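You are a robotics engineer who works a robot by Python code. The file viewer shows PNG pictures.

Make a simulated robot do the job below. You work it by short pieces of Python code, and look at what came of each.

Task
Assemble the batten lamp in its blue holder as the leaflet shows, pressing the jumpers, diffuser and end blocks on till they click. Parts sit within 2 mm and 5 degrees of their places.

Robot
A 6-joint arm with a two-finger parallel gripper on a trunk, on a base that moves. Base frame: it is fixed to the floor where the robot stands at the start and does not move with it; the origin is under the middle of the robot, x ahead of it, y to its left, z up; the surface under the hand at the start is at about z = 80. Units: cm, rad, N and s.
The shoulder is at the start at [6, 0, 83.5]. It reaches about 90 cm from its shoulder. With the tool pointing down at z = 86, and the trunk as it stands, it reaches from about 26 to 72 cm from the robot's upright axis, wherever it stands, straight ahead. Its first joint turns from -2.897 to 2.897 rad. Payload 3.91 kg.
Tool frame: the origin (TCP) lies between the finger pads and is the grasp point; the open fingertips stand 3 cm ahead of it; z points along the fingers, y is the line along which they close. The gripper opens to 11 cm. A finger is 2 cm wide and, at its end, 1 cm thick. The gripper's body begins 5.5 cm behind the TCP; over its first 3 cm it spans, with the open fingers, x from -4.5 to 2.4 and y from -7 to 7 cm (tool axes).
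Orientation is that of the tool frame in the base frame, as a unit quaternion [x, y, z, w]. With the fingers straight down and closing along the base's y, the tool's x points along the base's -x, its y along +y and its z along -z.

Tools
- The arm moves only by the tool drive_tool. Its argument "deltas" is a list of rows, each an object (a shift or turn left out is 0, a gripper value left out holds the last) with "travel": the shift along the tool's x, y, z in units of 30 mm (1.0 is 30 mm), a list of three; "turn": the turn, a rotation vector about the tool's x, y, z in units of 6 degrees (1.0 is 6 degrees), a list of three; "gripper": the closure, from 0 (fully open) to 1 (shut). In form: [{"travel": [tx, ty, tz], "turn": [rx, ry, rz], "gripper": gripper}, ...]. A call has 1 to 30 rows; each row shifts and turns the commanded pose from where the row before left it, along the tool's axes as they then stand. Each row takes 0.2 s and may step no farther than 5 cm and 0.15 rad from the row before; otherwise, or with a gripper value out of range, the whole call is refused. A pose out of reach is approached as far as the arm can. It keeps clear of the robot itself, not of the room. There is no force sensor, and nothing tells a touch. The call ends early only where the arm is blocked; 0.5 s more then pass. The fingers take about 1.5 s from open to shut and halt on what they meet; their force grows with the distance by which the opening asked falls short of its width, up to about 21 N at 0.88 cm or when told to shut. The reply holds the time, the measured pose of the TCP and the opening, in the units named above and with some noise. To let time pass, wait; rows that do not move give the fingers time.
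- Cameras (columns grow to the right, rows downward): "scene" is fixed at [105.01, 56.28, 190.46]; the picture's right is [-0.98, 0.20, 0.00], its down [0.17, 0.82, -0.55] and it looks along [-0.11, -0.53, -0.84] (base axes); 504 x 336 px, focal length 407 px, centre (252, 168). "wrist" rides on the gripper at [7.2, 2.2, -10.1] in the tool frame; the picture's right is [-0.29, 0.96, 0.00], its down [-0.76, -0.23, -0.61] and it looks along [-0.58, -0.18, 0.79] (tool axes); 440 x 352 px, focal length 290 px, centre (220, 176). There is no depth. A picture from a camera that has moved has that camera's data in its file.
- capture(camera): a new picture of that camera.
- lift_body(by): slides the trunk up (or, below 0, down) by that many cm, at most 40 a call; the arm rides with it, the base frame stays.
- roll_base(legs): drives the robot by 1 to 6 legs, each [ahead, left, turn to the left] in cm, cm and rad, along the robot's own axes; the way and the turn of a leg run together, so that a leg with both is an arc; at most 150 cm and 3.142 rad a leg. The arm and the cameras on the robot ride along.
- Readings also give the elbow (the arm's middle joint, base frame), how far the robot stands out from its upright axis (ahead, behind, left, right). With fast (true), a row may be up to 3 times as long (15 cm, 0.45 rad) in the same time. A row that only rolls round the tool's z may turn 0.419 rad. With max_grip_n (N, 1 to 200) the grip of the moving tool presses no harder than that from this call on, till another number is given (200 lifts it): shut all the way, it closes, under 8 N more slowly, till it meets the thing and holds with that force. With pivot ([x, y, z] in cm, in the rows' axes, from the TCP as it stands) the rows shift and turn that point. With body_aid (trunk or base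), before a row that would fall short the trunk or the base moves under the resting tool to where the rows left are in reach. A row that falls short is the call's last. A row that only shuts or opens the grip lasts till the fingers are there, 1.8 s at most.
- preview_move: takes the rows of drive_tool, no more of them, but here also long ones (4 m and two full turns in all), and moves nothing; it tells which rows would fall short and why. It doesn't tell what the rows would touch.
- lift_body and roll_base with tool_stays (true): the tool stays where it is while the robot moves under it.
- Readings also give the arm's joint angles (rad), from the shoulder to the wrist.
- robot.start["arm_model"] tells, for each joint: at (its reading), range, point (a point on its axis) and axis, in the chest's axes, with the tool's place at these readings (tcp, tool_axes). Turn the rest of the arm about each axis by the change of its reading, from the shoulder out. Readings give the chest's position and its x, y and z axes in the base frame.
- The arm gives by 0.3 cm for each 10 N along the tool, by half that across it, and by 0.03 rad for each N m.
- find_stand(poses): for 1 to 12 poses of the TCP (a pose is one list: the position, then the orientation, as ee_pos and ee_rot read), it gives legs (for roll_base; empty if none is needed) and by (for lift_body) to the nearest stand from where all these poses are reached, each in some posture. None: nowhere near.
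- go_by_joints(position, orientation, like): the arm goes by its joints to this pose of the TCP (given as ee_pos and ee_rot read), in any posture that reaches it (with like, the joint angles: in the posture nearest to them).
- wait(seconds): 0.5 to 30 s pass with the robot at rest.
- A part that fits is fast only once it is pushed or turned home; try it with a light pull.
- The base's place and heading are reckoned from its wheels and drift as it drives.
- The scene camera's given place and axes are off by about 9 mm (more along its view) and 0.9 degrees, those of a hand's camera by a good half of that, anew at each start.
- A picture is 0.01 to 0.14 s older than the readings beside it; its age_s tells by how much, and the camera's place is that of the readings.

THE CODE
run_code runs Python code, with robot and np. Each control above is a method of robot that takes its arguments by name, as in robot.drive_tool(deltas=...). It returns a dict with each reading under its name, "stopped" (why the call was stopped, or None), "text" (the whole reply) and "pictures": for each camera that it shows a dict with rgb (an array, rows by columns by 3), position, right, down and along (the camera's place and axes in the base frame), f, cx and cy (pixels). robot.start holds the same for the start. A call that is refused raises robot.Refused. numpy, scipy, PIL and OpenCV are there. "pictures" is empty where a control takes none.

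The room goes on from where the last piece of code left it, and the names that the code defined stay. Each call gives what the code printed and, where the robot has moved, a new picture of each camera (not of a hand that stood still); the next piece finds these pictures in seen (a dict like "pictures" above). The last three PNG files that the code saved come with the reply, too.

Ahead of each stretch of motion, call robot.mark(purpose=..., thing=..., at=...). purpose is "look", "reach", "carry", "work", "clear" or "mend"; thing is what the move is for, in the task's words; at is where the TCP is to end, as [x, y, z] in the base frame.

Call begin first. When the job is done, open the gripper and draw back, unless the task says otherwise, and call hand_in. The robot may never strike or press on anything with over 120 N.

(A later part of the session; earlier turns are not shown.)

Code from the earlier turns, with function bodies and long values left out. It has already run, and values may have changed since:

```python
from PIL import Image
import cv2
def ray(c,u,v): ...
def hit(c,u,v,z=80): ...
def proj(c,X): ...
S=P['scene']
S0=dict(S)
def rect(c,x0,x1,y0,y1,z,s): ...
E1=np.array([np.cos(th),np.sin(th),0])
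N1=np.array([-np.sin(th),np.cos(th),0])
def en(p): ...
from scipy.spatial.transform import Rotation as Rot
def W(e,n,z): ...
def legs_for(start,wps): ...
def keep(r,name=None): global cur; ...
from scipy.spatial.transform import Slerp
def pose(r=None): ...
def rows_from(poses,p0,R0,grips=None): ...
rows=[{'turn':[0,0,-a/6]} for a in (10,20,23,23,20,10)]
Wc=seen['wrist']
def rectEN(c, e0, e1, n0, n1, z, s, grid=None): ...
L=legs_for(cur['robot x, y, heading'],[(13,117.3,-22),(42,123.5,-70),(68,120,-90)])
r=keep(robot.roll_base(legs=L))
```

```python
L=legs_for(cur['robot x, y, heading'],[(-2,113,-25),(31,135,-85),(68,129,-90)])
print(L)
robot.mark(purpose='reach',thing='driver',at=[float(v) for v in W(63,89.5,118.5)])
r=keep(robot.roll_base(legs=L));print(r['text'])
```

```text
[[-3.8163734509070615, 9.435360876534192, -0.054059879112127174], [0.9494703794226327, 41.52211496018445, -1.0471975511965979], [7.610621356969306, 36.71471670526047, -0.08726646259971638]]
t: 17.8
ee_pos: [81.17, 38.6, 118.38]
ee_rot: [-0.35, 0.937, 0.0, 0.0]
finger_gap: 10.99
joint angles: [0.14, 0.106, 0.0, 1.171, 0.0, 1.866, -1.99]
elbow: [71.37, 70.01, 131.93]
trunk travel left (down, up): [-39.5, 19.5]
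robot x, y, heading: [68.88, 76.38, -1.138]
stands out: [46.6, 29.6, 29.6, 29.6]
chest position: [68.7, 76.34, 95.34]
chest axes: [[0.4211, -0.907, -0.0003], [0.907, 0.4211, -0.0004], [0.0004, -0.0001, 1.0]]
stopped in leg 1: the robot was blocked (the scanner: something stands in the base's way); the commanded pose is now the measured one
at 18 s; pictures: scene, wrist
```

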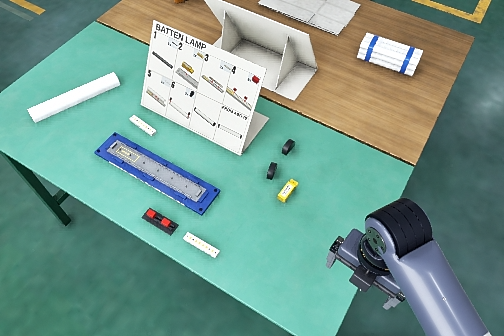

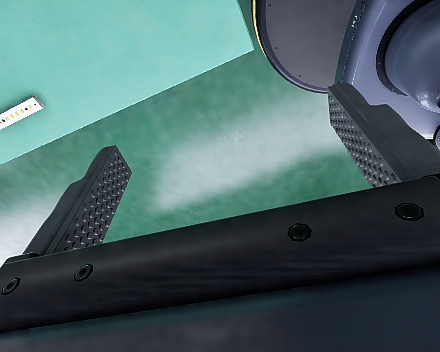

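```python
def plan(wps,p0=None,R0=None,v=4.2,w=0.135,blend=5.0,vend=None,grip=None):
    """wps: list of (pos,Rot[,speed]); v in cm per row. Returns list of poses, rounded at corners, eased at both ends."""
    if p0 is None: p0,R0=pose()
    Ps=[np.array(p0,float)]+[np.array(x[0],float) for x in wps];Rs=[R0]+[x[1] for x in wps]
    Vs=[x[2] if len(x)>2 else v for x in wps]
    K=len(wps);ts=np.linspace(0,K,200*K+1);sl=Slerp(np.arange(K+1),Rot.concatenate(Rs))
    def lin(t):
        i=min(int(t),K-1);return Ps[i]+(Ps[i+1]-Ps[i])*(t-i)
    D=[max(np.linalg.norm(Ps[i+1]-Ps[i]),1e-6) for i in range(K)]
    pp=np.array([lin(t) for t in ts])
    for i in range(1,K):
        a=min(blend/D[i-1],0.45);b=min(blend/D[i],0.45)
        A_,B_=lin(i-a),lin(i+b);m=(ts>=i-a)&(ts<=i+b);t=ts[m]
        u=np.where(t<i,0.5*(t-(i-a))/a,0.5+0.5*(t-i)/b)[:,None]
        pp[m]=(1-u)**2*A_+2*u*(1-u)*Ps[i]+u**2*B_
    RR=sl(ts);dp=np.linalg.norm(np.diff(pp,axis=0),axis=1);da=(RR[:-1].inv()*RR[1:]).magnitude()
    vv=np.array([Vs[min(int(t),K-1)] for t in ts[:-1]])
    c=np.concatenate([[0],np.cumsum(np.maximum(np.maximum(dp/vv,da/w),1e-9))])
    T=c[-1];ramp=min(1.5,max(T,0.5));n=max(int(np.ceil(T+ramp)),1)
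    tt=np.linspace(0,1,n*20+1);vel=np.minimum(1,np.minimum(tt,1-tt)*n/ramp+1e-6);s=np.cumsum(vel);s=(s-s[0])/(s[-1]-s[0])*T
    tk=np.clip(np.interp(s[20::20],c,ts),0,K)
    return [(np.array([np.interp(t,ts,pp[:,j]) for j in range(3)]),sl(t)) for t in tk],tk
CMD=None
def go(wps,grip=None,grip_from=0.0,p0=None,R0=None,preview=False,extra={},**kw):
    global CMD
    if p0 is None: p0,R0=CMD if CMD is not None else pose()
    poses,tk=plan(wps,p0,R0,**kw)
    g=[grip if t>=grip_from else None for t in tk]
    rows=rows_from(poses,p0,R0,g)
    if preview:
        for i in range(0,len(rows),30):
            if i==0: print(len(rows),robot.preview_move(deltas=rows[:30])['text'])
        return
    for i in range(0,len(rows),30):
        r=keep(robot.drive_tool(deltas=rows[i:i+30],**extra))
        if r['stopped']:
            print('STOPPED',r['text']);CMD=None;return r
    CMD=poses[-1]
    p,R=pose();print('t',r['t'],'rows',len(rows),'at',np.round([p@E1,p@N1,p[2]],2),'err',(p-CMD[0]).round(2),np.degrees((R*CMD[1].inv()).as_rotvec()).round(2),'gap',r['finger_gap'],'q',r['joint angles'])
    return r
def RZ(a): return Rot.from_rotvec([0,0,np.radians(a)])
p,R=pose();b=np.array([*cur['robot x, y, heading'][:2],0])
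wps=[(b+RZ(a).apply(p-b),RZ(a)*R) for a in (20,40,60)]
print(en(wps[-1][0]))
robot.mark(purpose='look',thing='obstacle in the way of the base',at=[float(v) for v in wps[-1][0]])
r=go(wps)
```

```text
[ 31.7 123.5 118.4]
t 21.2 rows 12 at [ 31.42 123.13 118.41] err [-0.43 -0.07  0.03] [0.31 0.19 0.07] gap 10.99 q [-1.052, 0.171, 0.0, 1.107, 0.005, 1.868, -1.845]
at 21 s; pictures: scene, wrist
```

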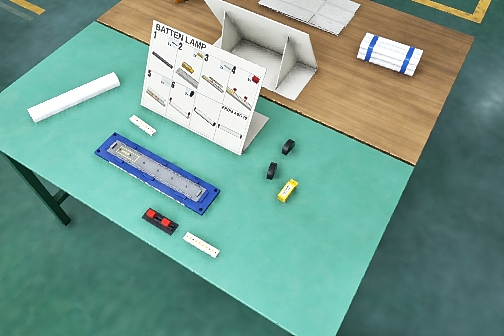

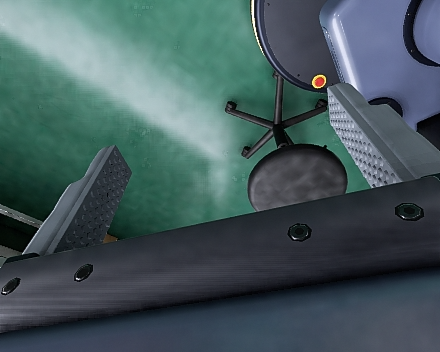

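```python
Wc=seen['wrist']
Image.fromarray(Wc['rgb'][0:220,200:400]).resize((1000,1100),Image.LANCZOS).save('w.png')
Image.fromarray(rectEN(Wc,-80,80,80,220,6,7,10)).save('floor.png')
print(en(np.array([*cur['robot x, y, heading'][:2],0])))
```

```text
[ -2.3 102.8   0. ]
at 21 s; pictures: w.png, floor.png
```

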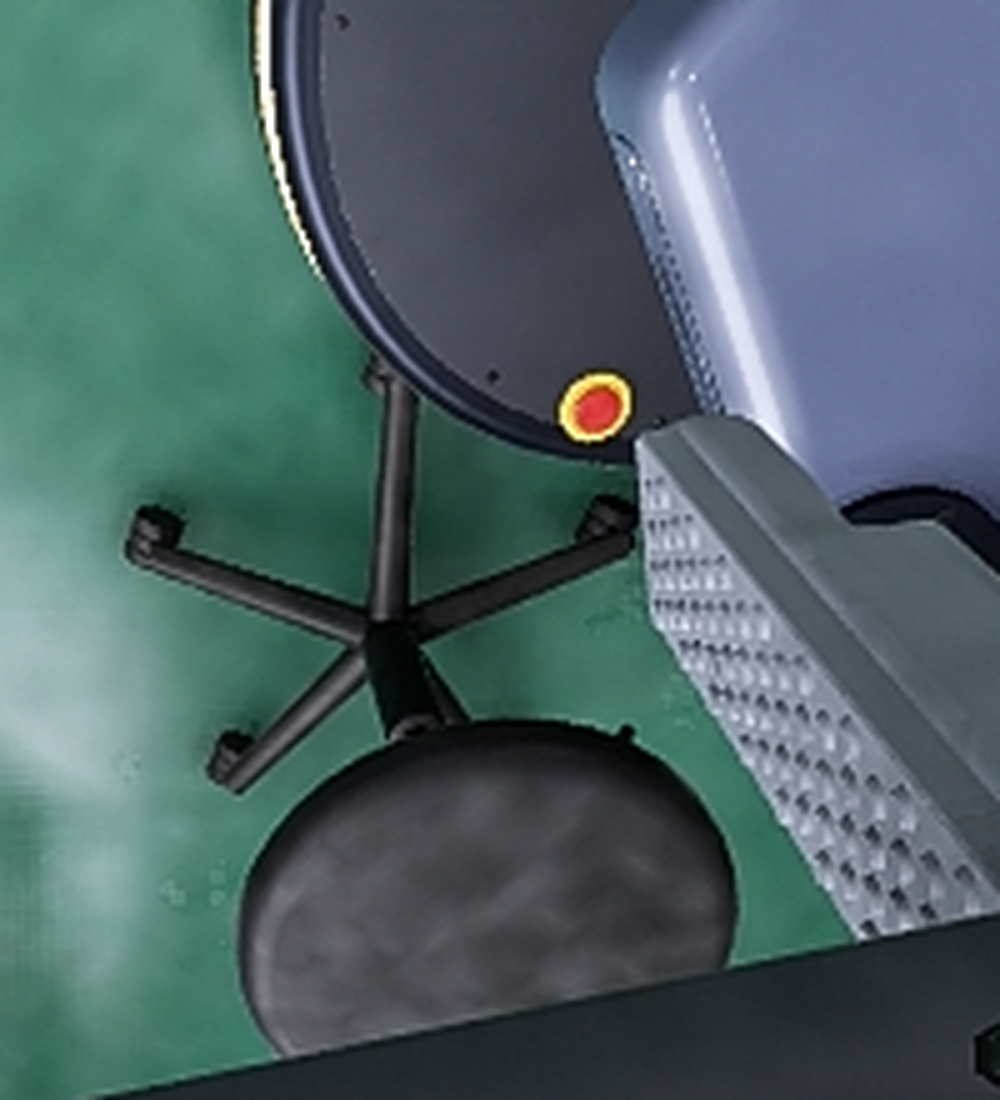

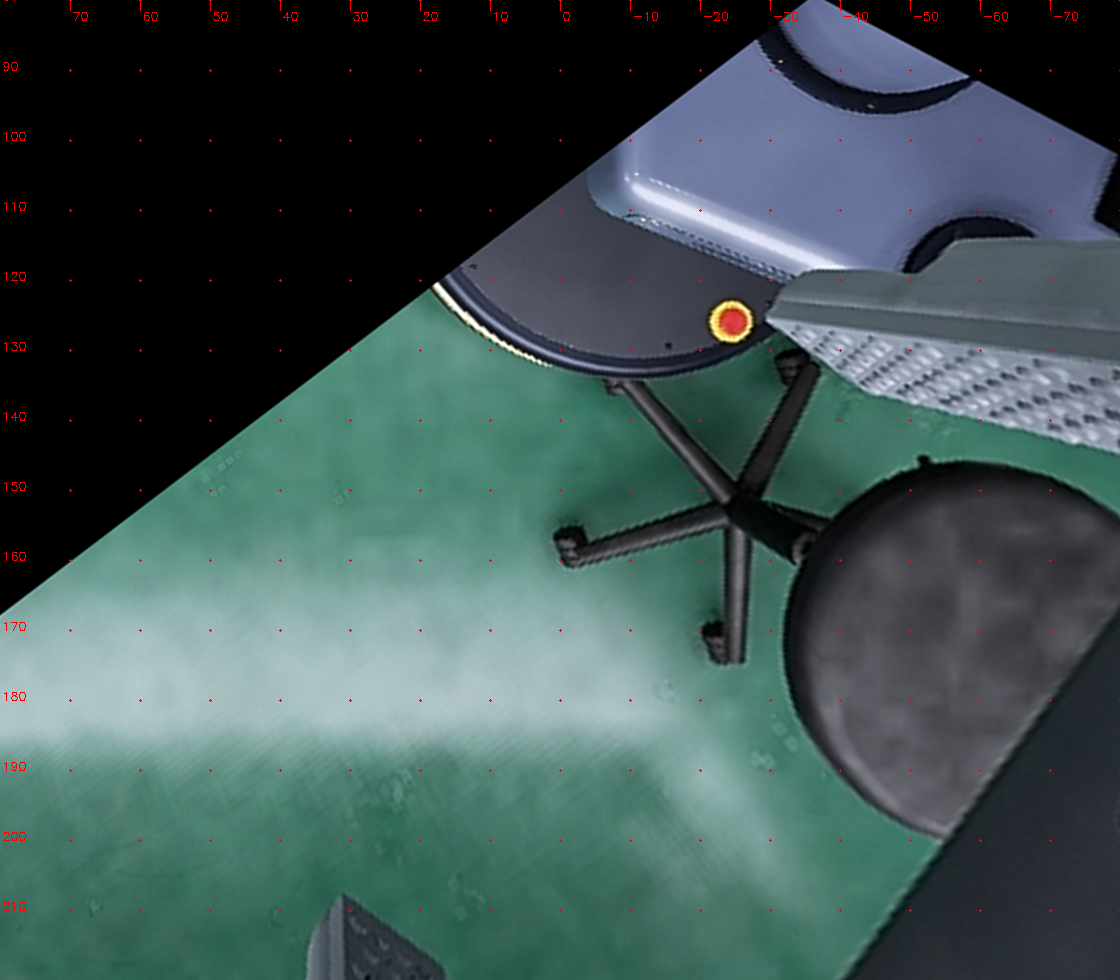

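```python
Image.fromarray(rectEN(Wc,-140,180,60,340,0,3.5,20)).save('floor.png')
Image.fromarray(rectEN(seen['scene'],-140,260,-200,140,0,3,20)).save('floor2.png')
Image.fromarray(Wc['rgb'][130:290,0:160]).resize((960,960),Image.LANCZOS).save('w.png')
```

```text
at 21 s; pictures: floor.png, floor2.png, w.png
```

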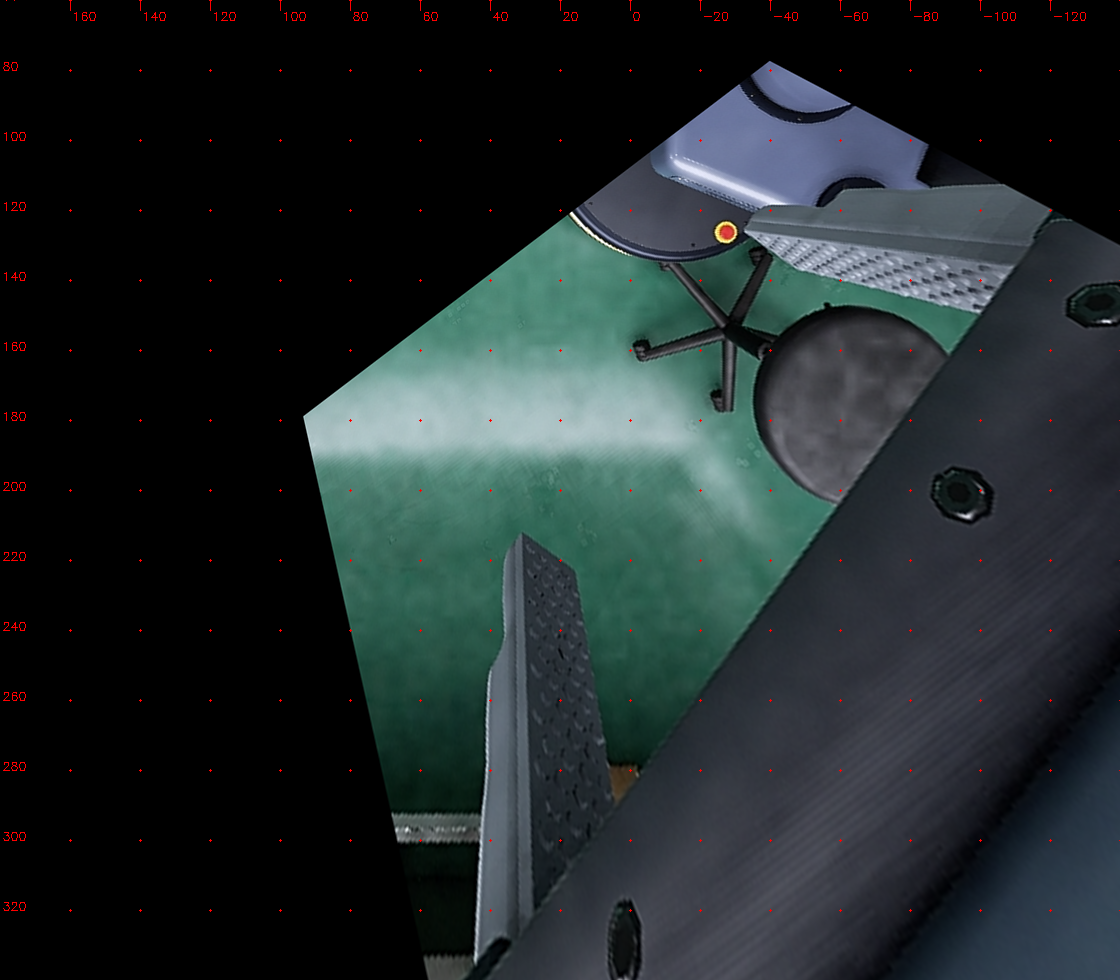

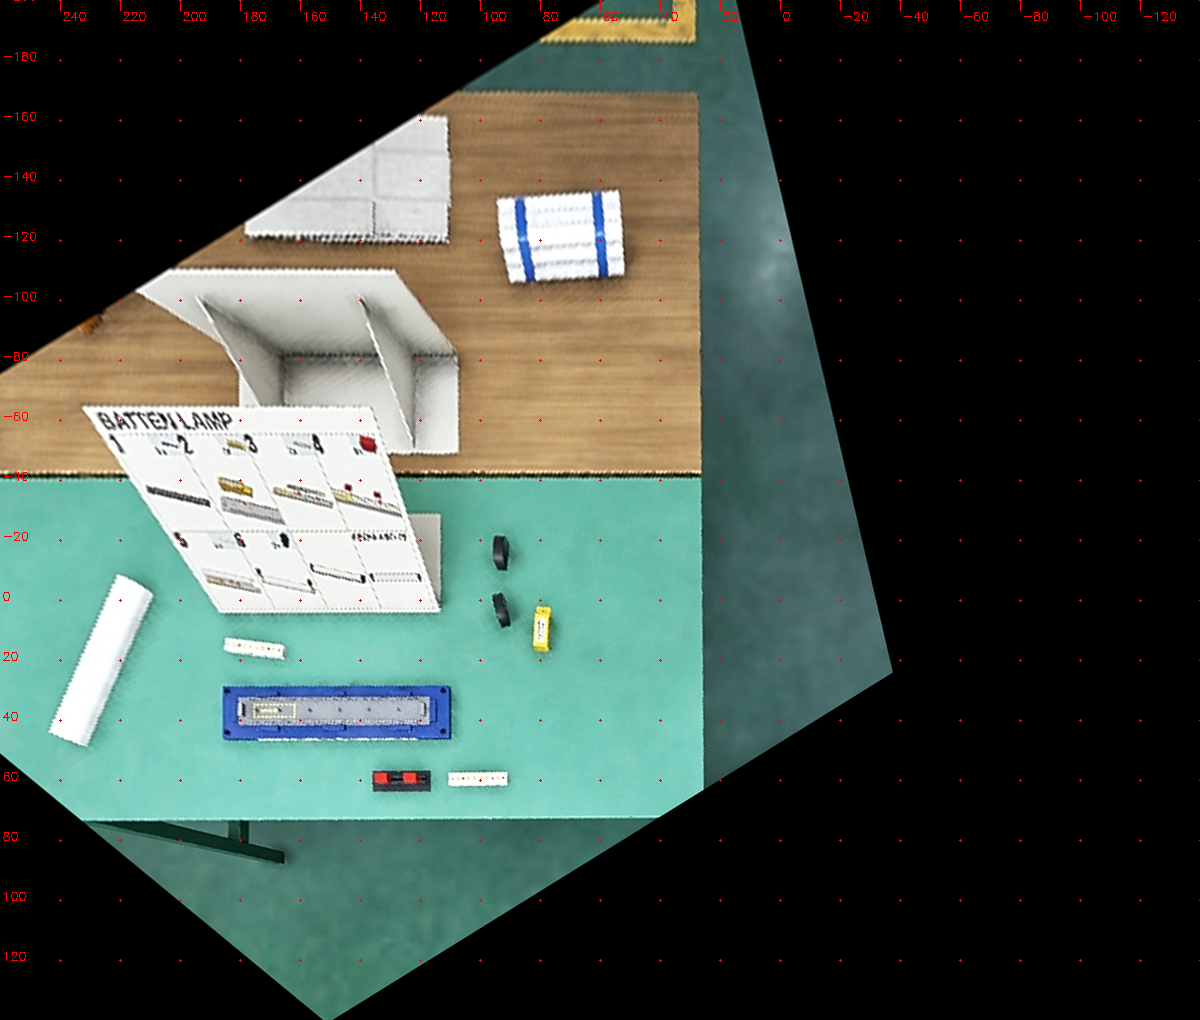

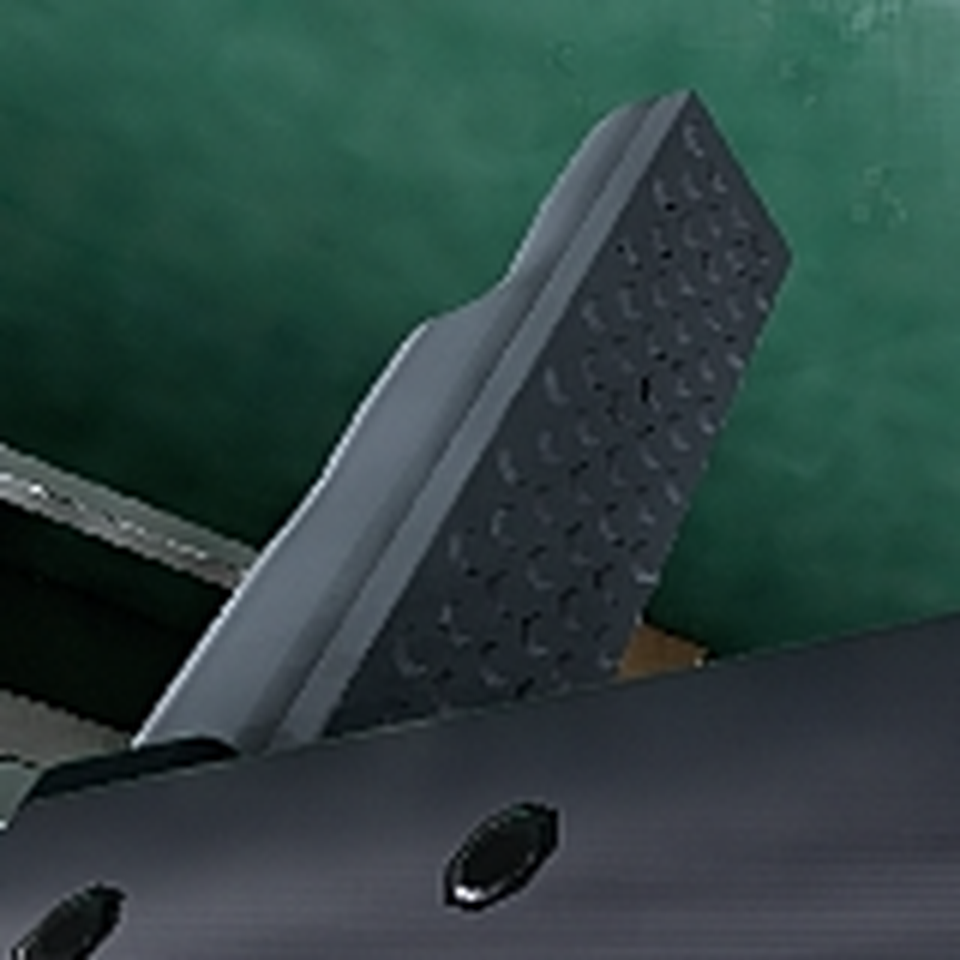

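```python
L=legs_for(cur['robot x, y, heading'],[(-16,90,-18),(-58,92,-5)])
print(L)
robot.mark(purpose='mend',thing='way round the stool to the parts',at=[float(v) for v in W(-32,122,118.5)])
r=keep(robot.roll_base(legs=L));print(r['text']);CMD=None
Wc=robot.capture(camera='wrist')['pictures']['wrist']
Image.fromarray(rectEN(Wc,-200,120,60,340,0,3.5,20)).save('floor.png')
```

```text
[[-8.546170931219537, -16.75037376946931, 0.06811316852747584], [-41.64484478593911, -6.4273817931740735, 0.22689280275926293]]
t: 29.1
ee_pos: [64.13, 105.89, 118.28]
ee_rot: [0.847, -0.532, -0.001, 0.0]
finger_gap: 10.99
joint angles: [-1.054, 0.171, 0.0, 1.107, 0.002, 1.868, -1.843]
elbow: [31.7, 100.07, 131.61]
trunk travel left (down, up): [-39.5, 19.5]
robot x, y, heading: [24.94, 103.9, -0.876]
stands out: [33.0, 29.6, 38.7, 29.6]
chest position: [24.72, 104.22, 95.39]
chest axes: [[0.6375, -0.7705, 0.0], [0.7705, 0.6375, -0.001], [0.0008, 0.0006, 1.0]]
stopped in leg 2: the robot was blocked (the scanner: something stands in the base's way); the commanded pose is now the measured one
at 29 s; pictures: scene, wrist, floor.png
```

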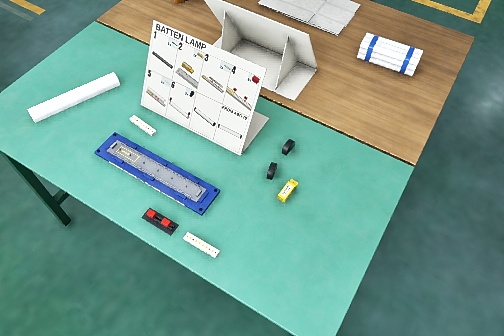

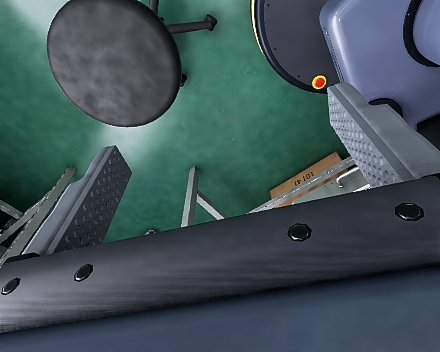

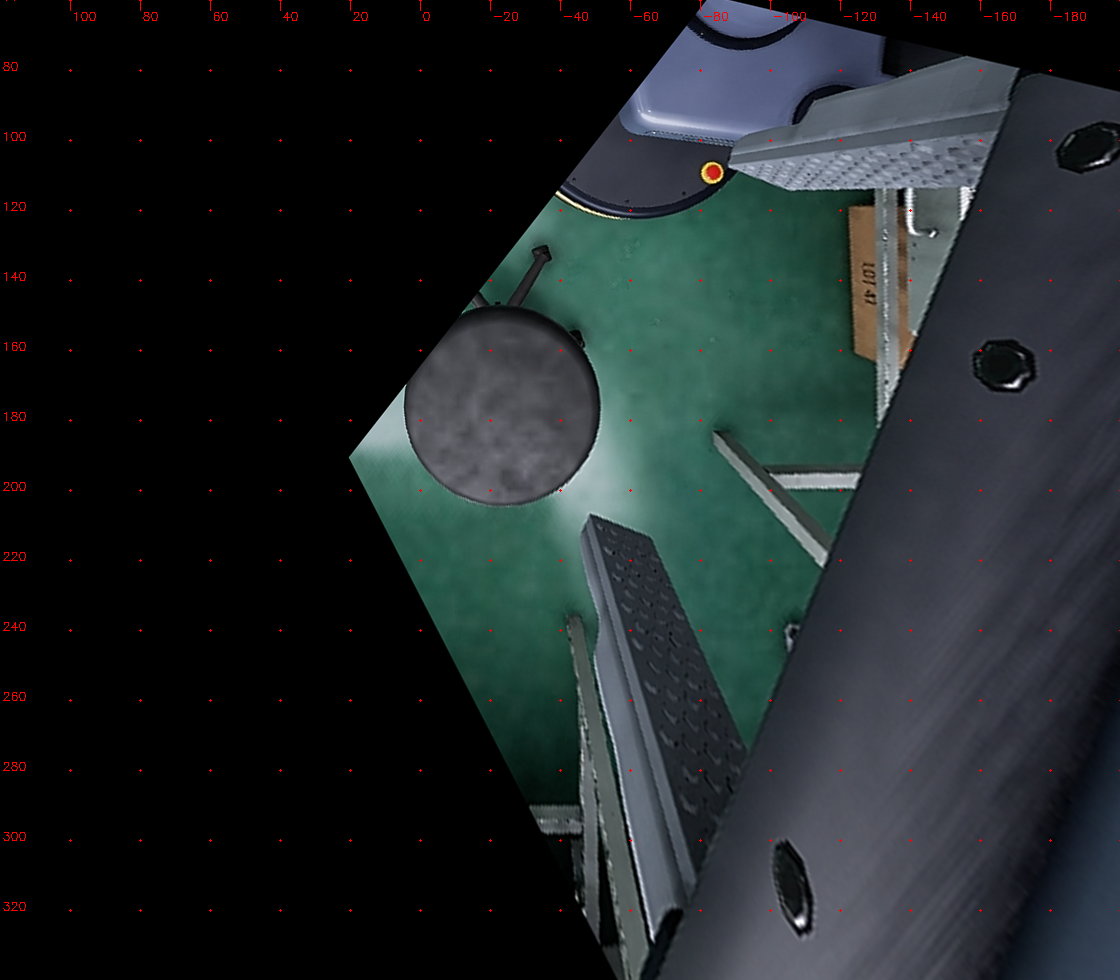

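```python
L=legs_for(cur['robot x, y, heading'],[(-32,84,-7)])
robot.mark(purpose='mend',thing='way past the stool to the parts',at=[float(v) for v in W(7,79,118.5)])
r=keep(robot.roll_base(legs=L));print(r['text']);CMD=None
p,R=pose();b=np.array([*cur['robot x, y, heading'][:2],0])
wps=[(b+RZ(a).apply(p-b),RZ(a*80/53)*R) for a in (-18,-36,-53)]
robot.mark(purpose='look',thing='gap between stool and table leg',at=[float(v) for v in wps[-1][0]])
r=go(wps)
Wc=robot.capture(camera='wrist')['pictures']['wrist']
Image.fromarray(Wc['rgb']).resize((1320,1056),Image.LANCZOS).save('w.png')
Image.fromarray(rectEN(Wc,-50,70,60,180,0,9,10)).save('floor.png')
```

```text
t: 30.9
ee_pos: [73.6, 85.16, 118.25]
ee_rot: [0.847, -0.532, -0.001, 0.0]
finger_gap: 10.99
joint angles: [-1.054, 0.169, 0.0, 1.107, 0.002, 1.868, -1.843]
elbow: [40.76, 79.08, 132.12]
trunk travel left (down, up): [-39.5, 19.5]
robot x, y, heading: [33.92, 83.25, -0.878]
stands out: [33.0, 29.6, 38.7, 29.6]
chest position: [34.09, 83.4, 95.45]
chest axes: [[0.6375, -0.7704, 0.0003], [0.7704, 0.6375, -0.001], [0.0005, 0.0008, 1.0]]
t 34.4 rows 12 at [  6.83  79.04 118.32] err [-0.15  0.13  0.07] [-0.14  0.15 -0.1 ] gap 10.99 q [0.003, 0.098, 0.0, 1.178, -0.002, 1.866, -1.504]
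at 34 s; pictures: scene, wrist, w.png, floor.png
```

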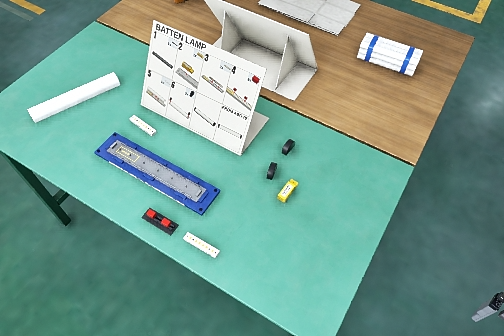

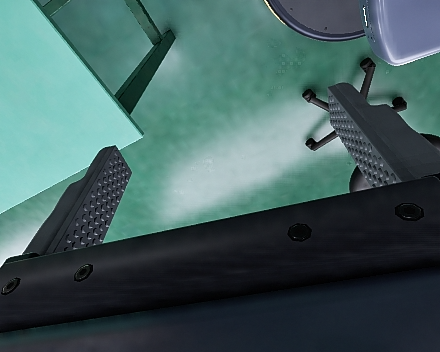

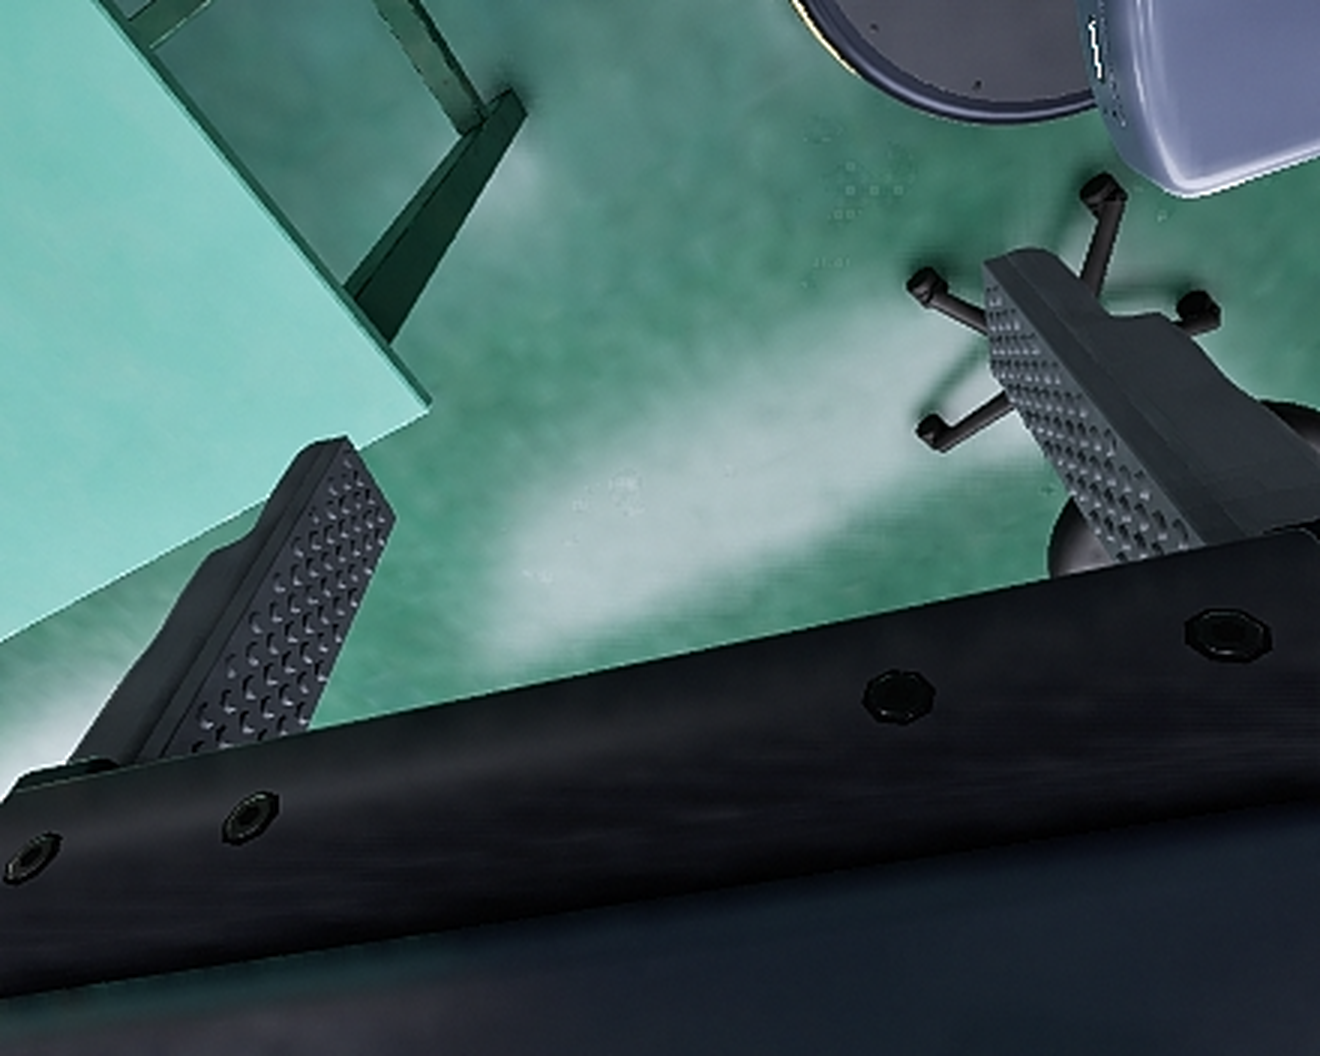

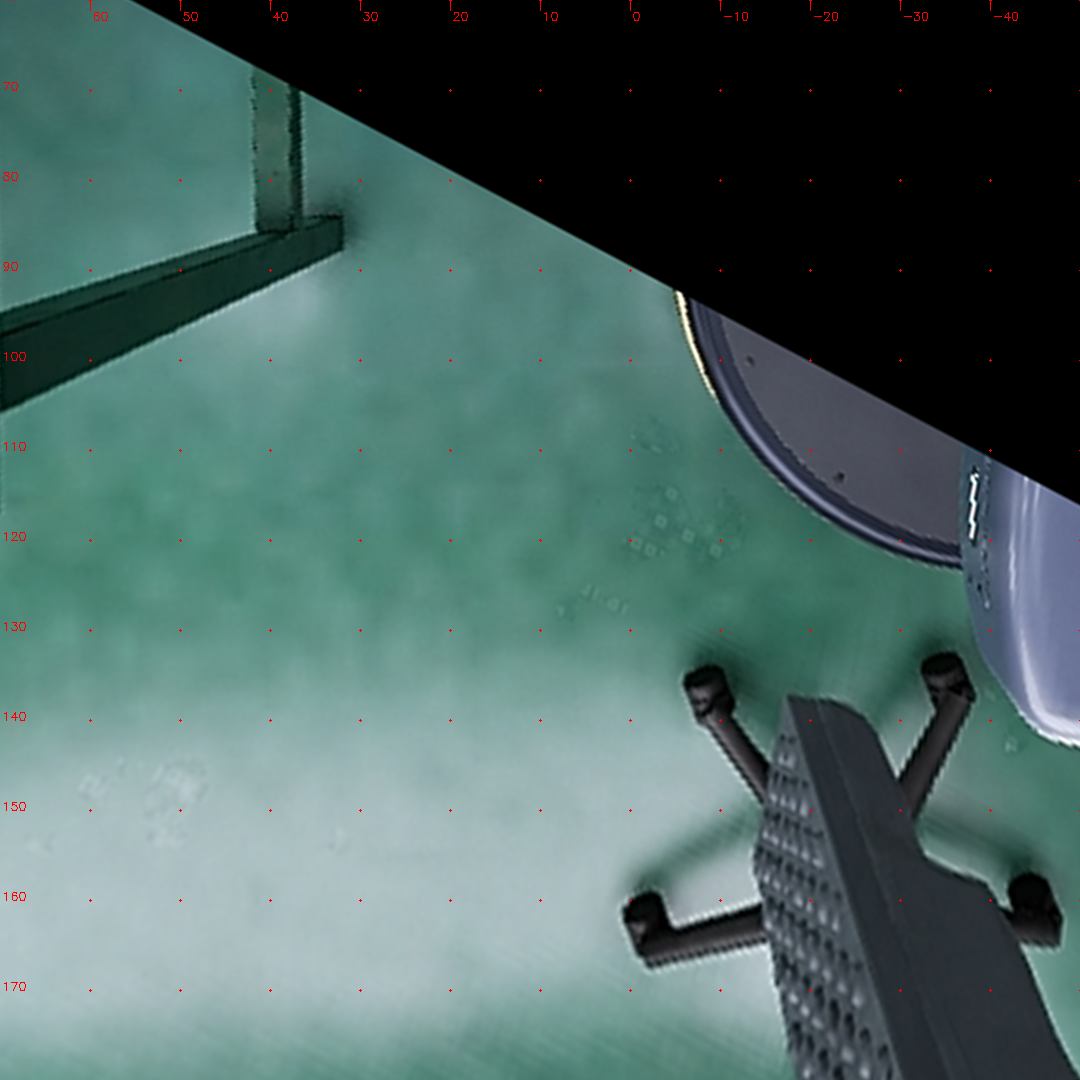

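```python
Image.fromarray(rectEN(S0,-60,400,-300,160,0,2.5,20)).save('floor2.png')
Image.fromarray(S0['rgb'][0:110,0:200]).resize((1400,770),Image.LANCZOS).save('s.png')
print(en(hit(S,1422/3,112/3,80)))
print(robot.find_stand(poses=[[*map(float,W(101,69,86)),0,1,0,0]]))
```

```text
[ 32.1 -50.3  80. ]
{'stopped': None, 'text': 'legs: [[90.0, 37.5, 0.0]]\nby: 0.0', 'legs': [[90.0, 37.5, 0.0]], 'by': 0.0, 'pictures': {}}
at 34 s; pictures: scene, wrist, floor2.png, s.png
```

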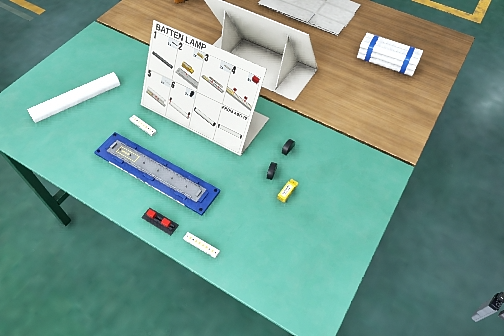

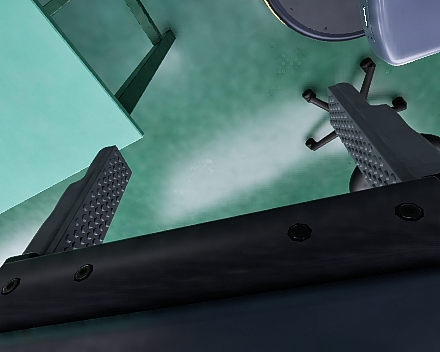

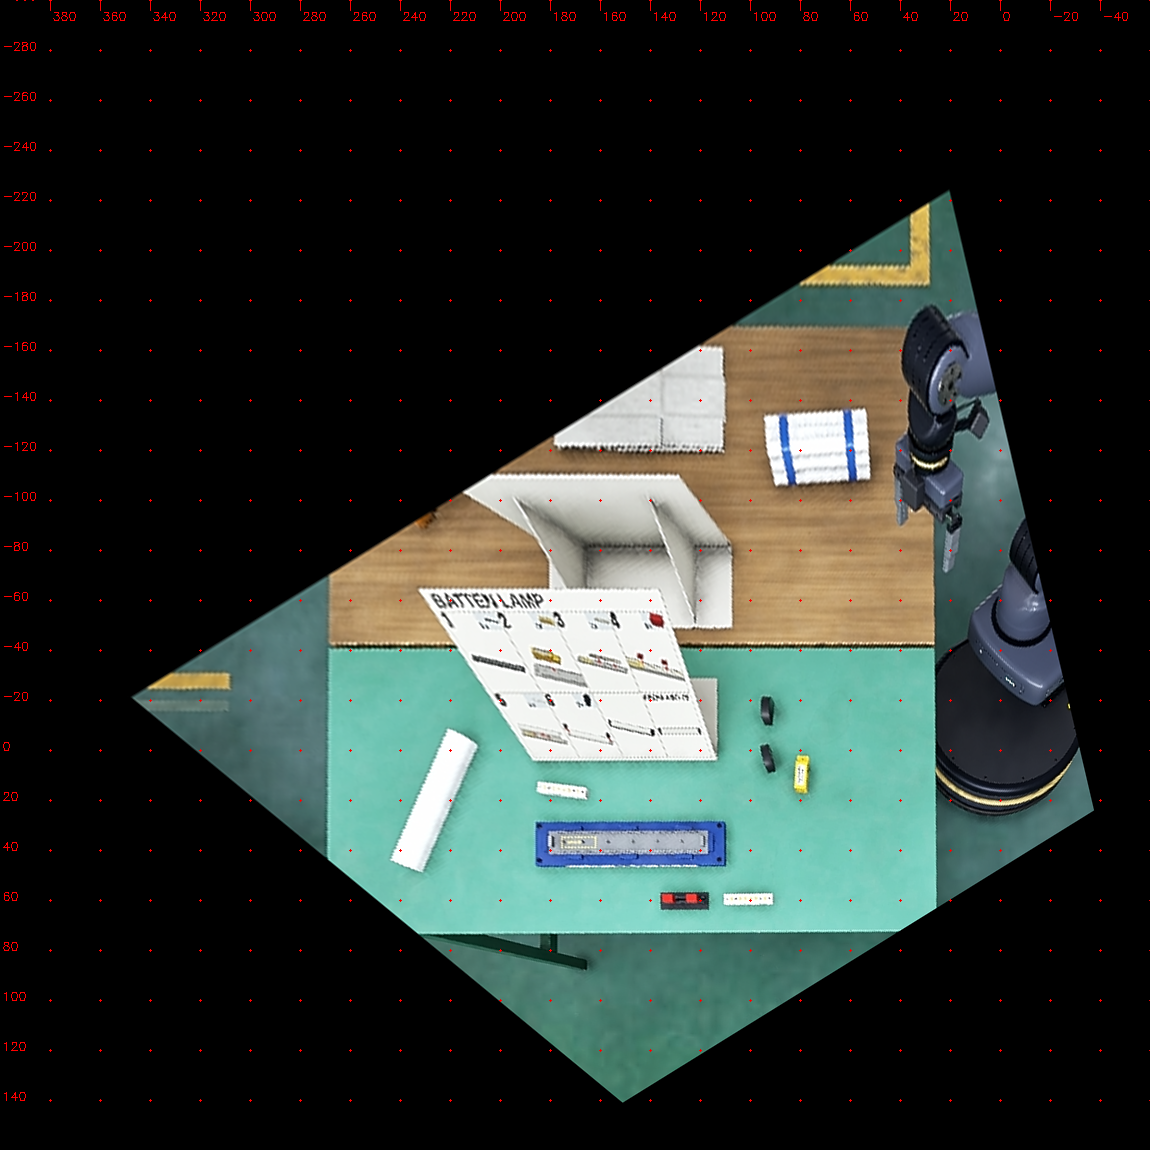

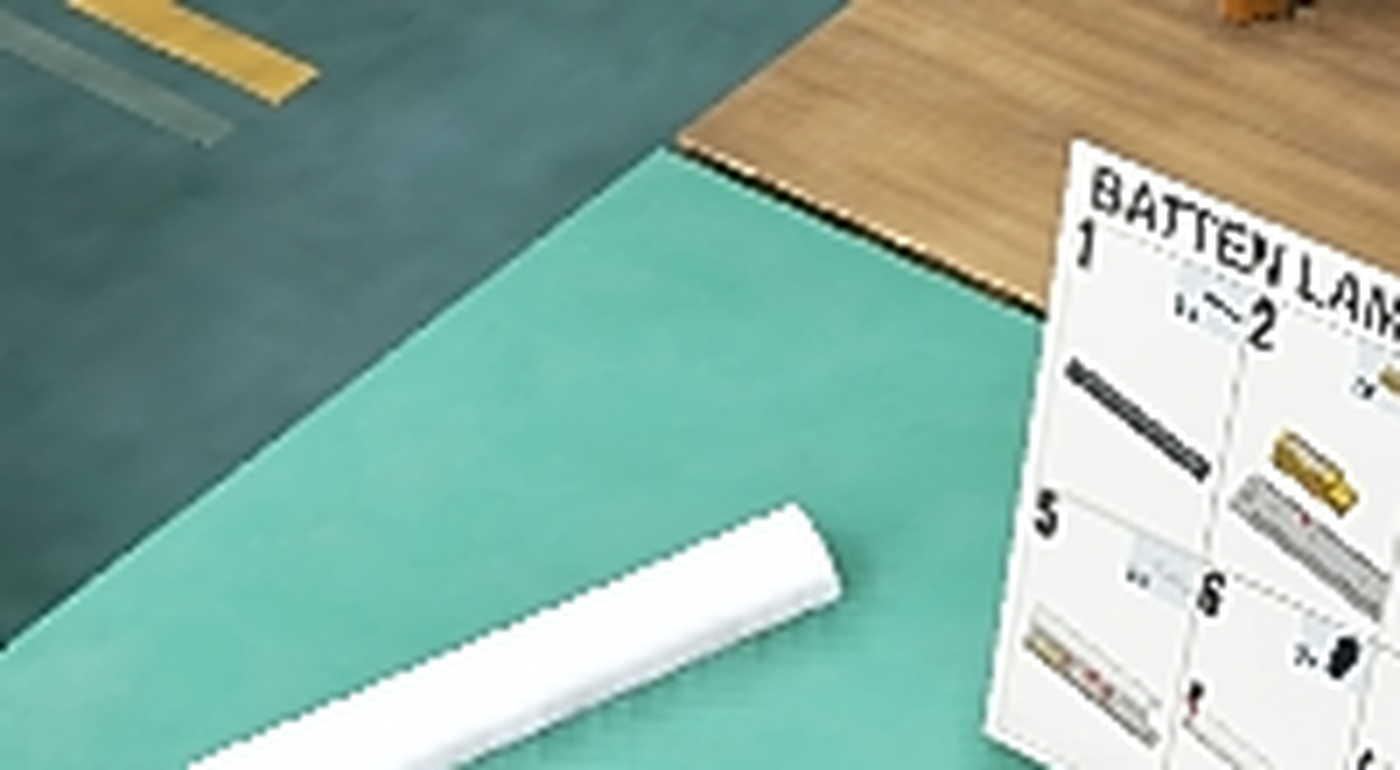

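```python
p,R=pose()
robot.mark(purpose='mend',thing='way round the tables to the parts',at=[float(v) for v in W(8,-78,118.5)])
r=keep(robot.drive_tool(deltas=[{'turn':[0,0,a/6]} for a in (10,22,22,22,10)]));CMD=None
L=legs_for(cur['robot x, y, heading'],[(-20,45,-80),(-14,-45,-55)])
r=keep(robot.roll_base(legs=L));print(r['text']);CMD=None
Wc=robot.capture(camera='wrist')['pictures']['wrist']
Image.fromarray(rectEN(Wc,-100,220,-260,0,0,3.5,20)).save('floor.png')
```

```text
t: 43.8
ee_pos: [-42.61, -63.44, 118.25]
ee_rot: [0.745, 0.667, 0.0, -0.003]
finger_gap: 10.99
joint angles: [0.002, 0.101, 0.0, 1.18, -0.003, 1.864, -0.005]
elbow: [-38.92, -30.63, 132.18]
trunk travel left (down, up): [-39.5, 19.5]
robot x, y, heading: [-38.26, -24.22, -1.684]
stands out: [44.2, 29.6, 29.6, 29.6]
chest position: [-38.04, -24.1, 95.52]
chest axes: [[-0.1121, -0.9937, -0.0001], [0.9937, -0.1121, -0.0005], [0.0005, -0.0002, 1.0]]
cut short: leg 1
at 44 s; pictures: scene, wrist, floor.png
```

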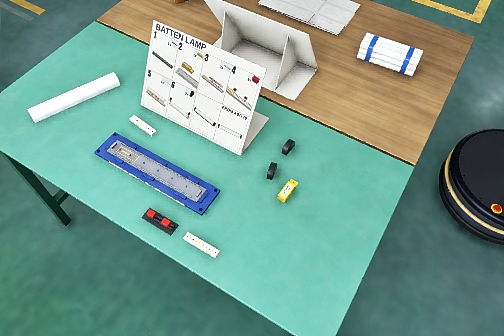

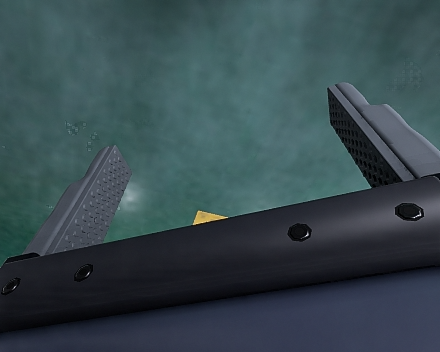

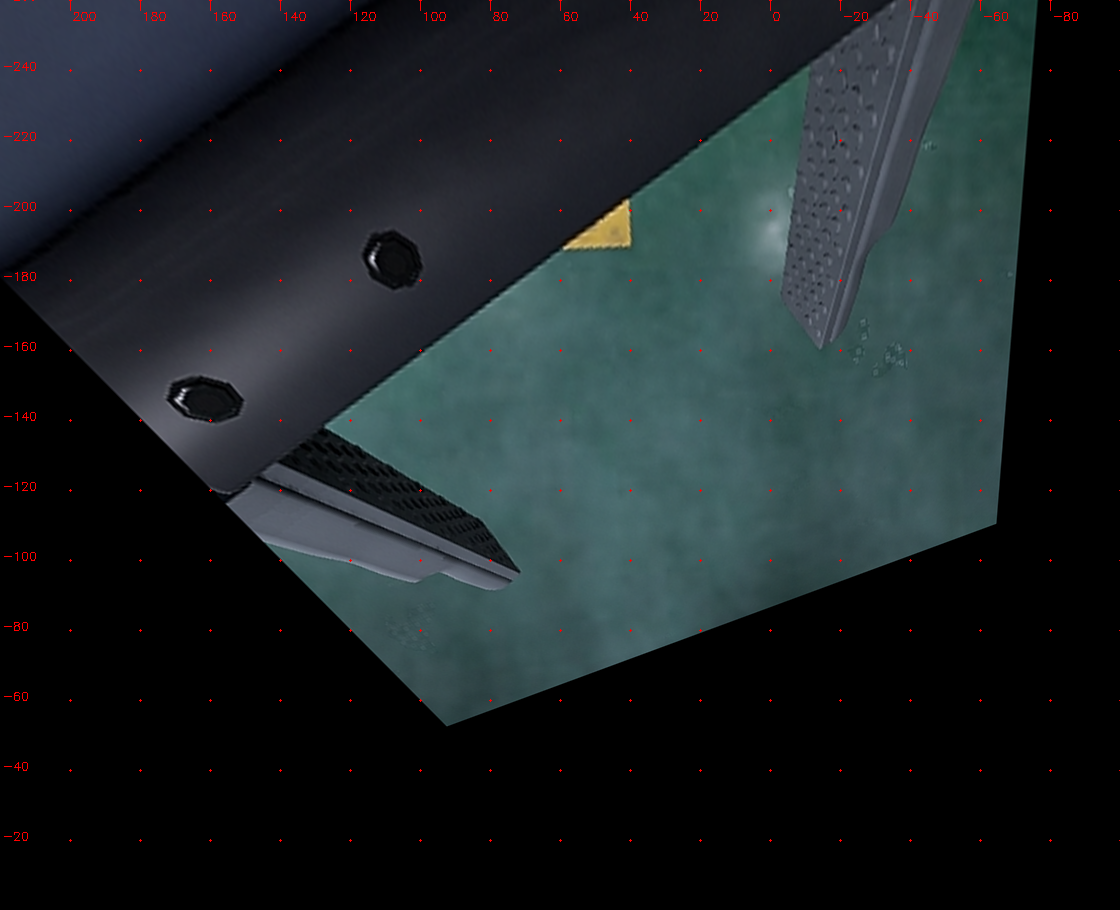

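```python
L=legs_for(cur['robot x, y, heading'],[(45,-98,0),(135,-98,25)])
robot.mark(purpose='mend',thing='way round the tables to the parts',at=[float(v) for v in W(171,-81,118.5)])
r=keep(robot.roll_base(legs=L));print(r['text']);CMD=None
Wc=robot.capture(camera='wrist')['pictures']['wrist']
Image.fromarray(rectEN(Wc,100,420,-220,60,0,3.5,20)).save('floor.png')
```

```text
t: 52.4
ee_pos: [65.05, -176.88, 118.23]
ee_rot: [0.172, 0.985, -0.001, -0.003]
finger_gap: 10.99
joint angles: [0.002, 0.101, 0.0, 1.18, -0.003, 1.864, -0.005]
elbow: [33.83, -165.51, 131.96]
trunk travel left (down, up): [-39.5, 19.5]
robot x, y, heading: [27.68, -162.98, -0.347]
stands out: [44.2, 29.6, 29.6, 29.6]
chest position: [27.63, -163.14, 95.59]
chest axes: [[0.9401, -0.3409, -0.0002], [0.3409, 0.9401, -0.0005], [0.0004, 0.0004, 1.0]]
cut short: leg 1
at 52 s; pictures: scene, wrist, floor.png
```

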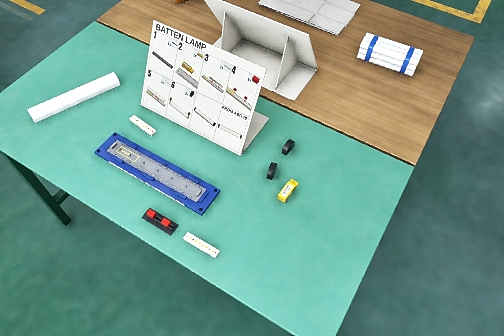

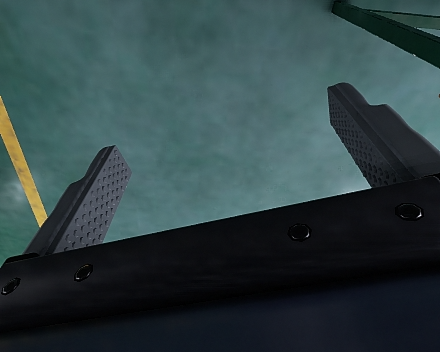

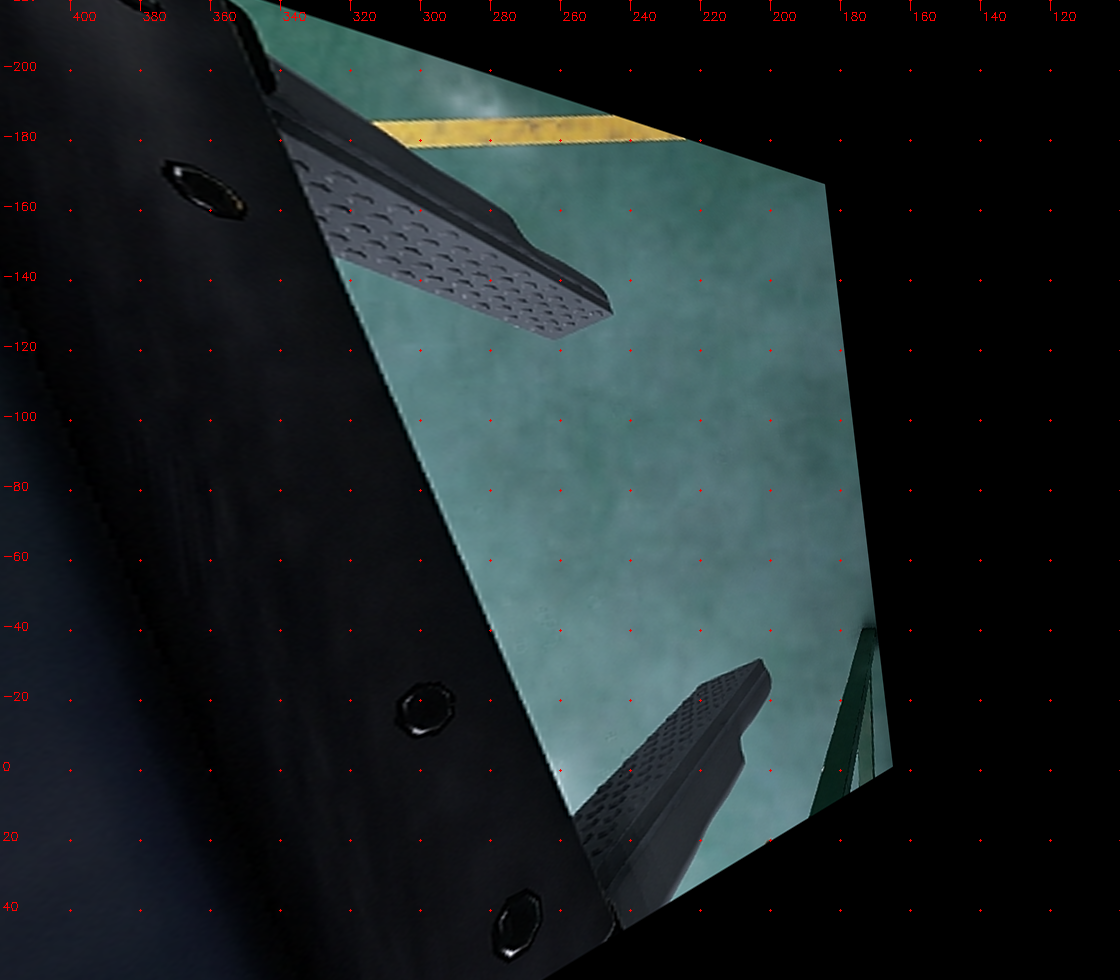

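```python
L=legs_for(cur['robot x, y, heading'],[(225,-40,92),(221,75,140)])
L=legs_for(cur['robot x, y, heading'],[(225,-40,92),(226,40,100),(217,92,150)])
robot.mark(purpose='mend',thing='way round the tables to the parts',at=[float(v) for v in W(183,112,118.5)])
r=keep(robot.roll_base(legs=L));print(r['text']);CMD=None
Wc=robot.capture(camera='wrist')['pictures']['wrist']
Image.fromarray(rectEN(Wc,0,300,20,280,0,3.5,20)).save('floor.png')
```

```text
t: 65.0
ee_pos: [213.11, -50.75, 118.24]
ee_rot: [0.788, -0.615, 0.003, 0.0]
finger_gap: 10.99
joint angles: [0.002, 0.101, 0.0, 1.18, -0.003, 1.864, -0.005]
elbow: [220.96, -83.0, 131.9]
trunk travel left (down, up): [-39.5, 19.5]
robot x, y, heading: [222.35, -88.87, 1.813]
stands out: [44.2, 29.6, 29.6, 29.6]
chest position: [222.47, -89.27, 95.51]
chest axes: [[-0.2385, 0.9711, -0.0001], [-0.9711, -0.2385, -0.0005], [-0.0005, 0.0, 1.0]]
cut short: leg 1
at 65 s; pictures: scene, wrist, floor.png
```

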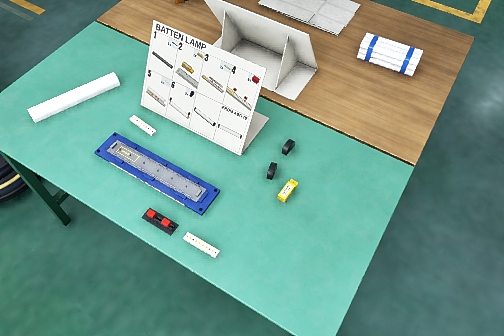

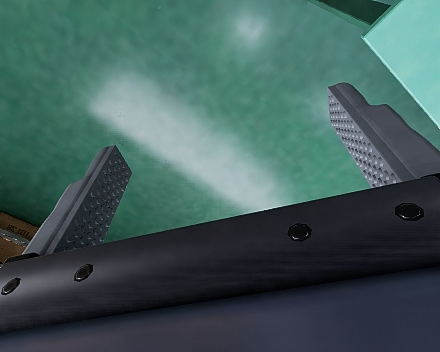

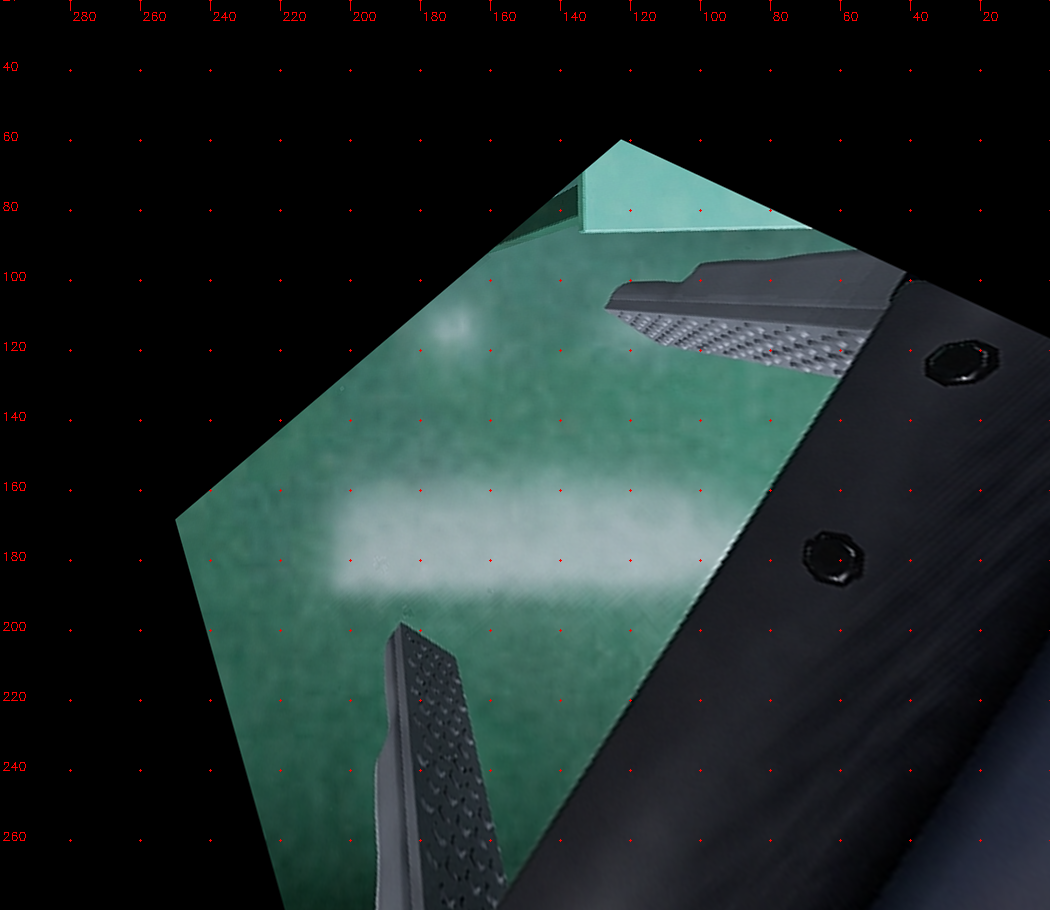

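```python
print(en(hit(Wc,362,37,80)),en(hit(Wc,439,130,80)))
L=legs_for(cur['robot x, y, heading'],[(168,142,215),(108,131,271)])
robot.mark(purpose='reach',thing='driver',at=[float(v) for v in W(108,91,118.5)])
r=keep(robot.roll_base(legs=L));print(r['text']);CMD=None
Wc=robot.capture(camera='wrist')['pictures']['wrist']
Image.fromarray(rectEN(Wc,60,150,40,110,80,12,10)).save('floor.png')
```

```text
[171.7  97.   80. ] [146.8  96.8  80. ]
t: 72.5
ee_pos: [142.73, -7.27, 118.25]
ee_rot: [0.921, 0.391, 0.001, -0.002]
finger_gap: 10.99
joint angles: [0.002, 0.101, 0.0, 1.18, -0.003, 1.864, -0.005]
elbow: [165.93, 16.29, 132.05]
trunk travel left (down, up): [-39.5, 19.5]
robot x, y, heading: [170.35, 21.37, -2.344]
stands out: [44.2, 29.6, 29.6, 29.6]
chest position: [170.48, 21.27, 95.51]
chest axes: [[-0.6963, -0.7178, -0.0002], [0.7178, -0.6963, -0.0006], [0.0003, -0.0005, 1.0]]
cut short: leg 1, 2
at 73 s; pictures: scene, wrist, floor.png
```

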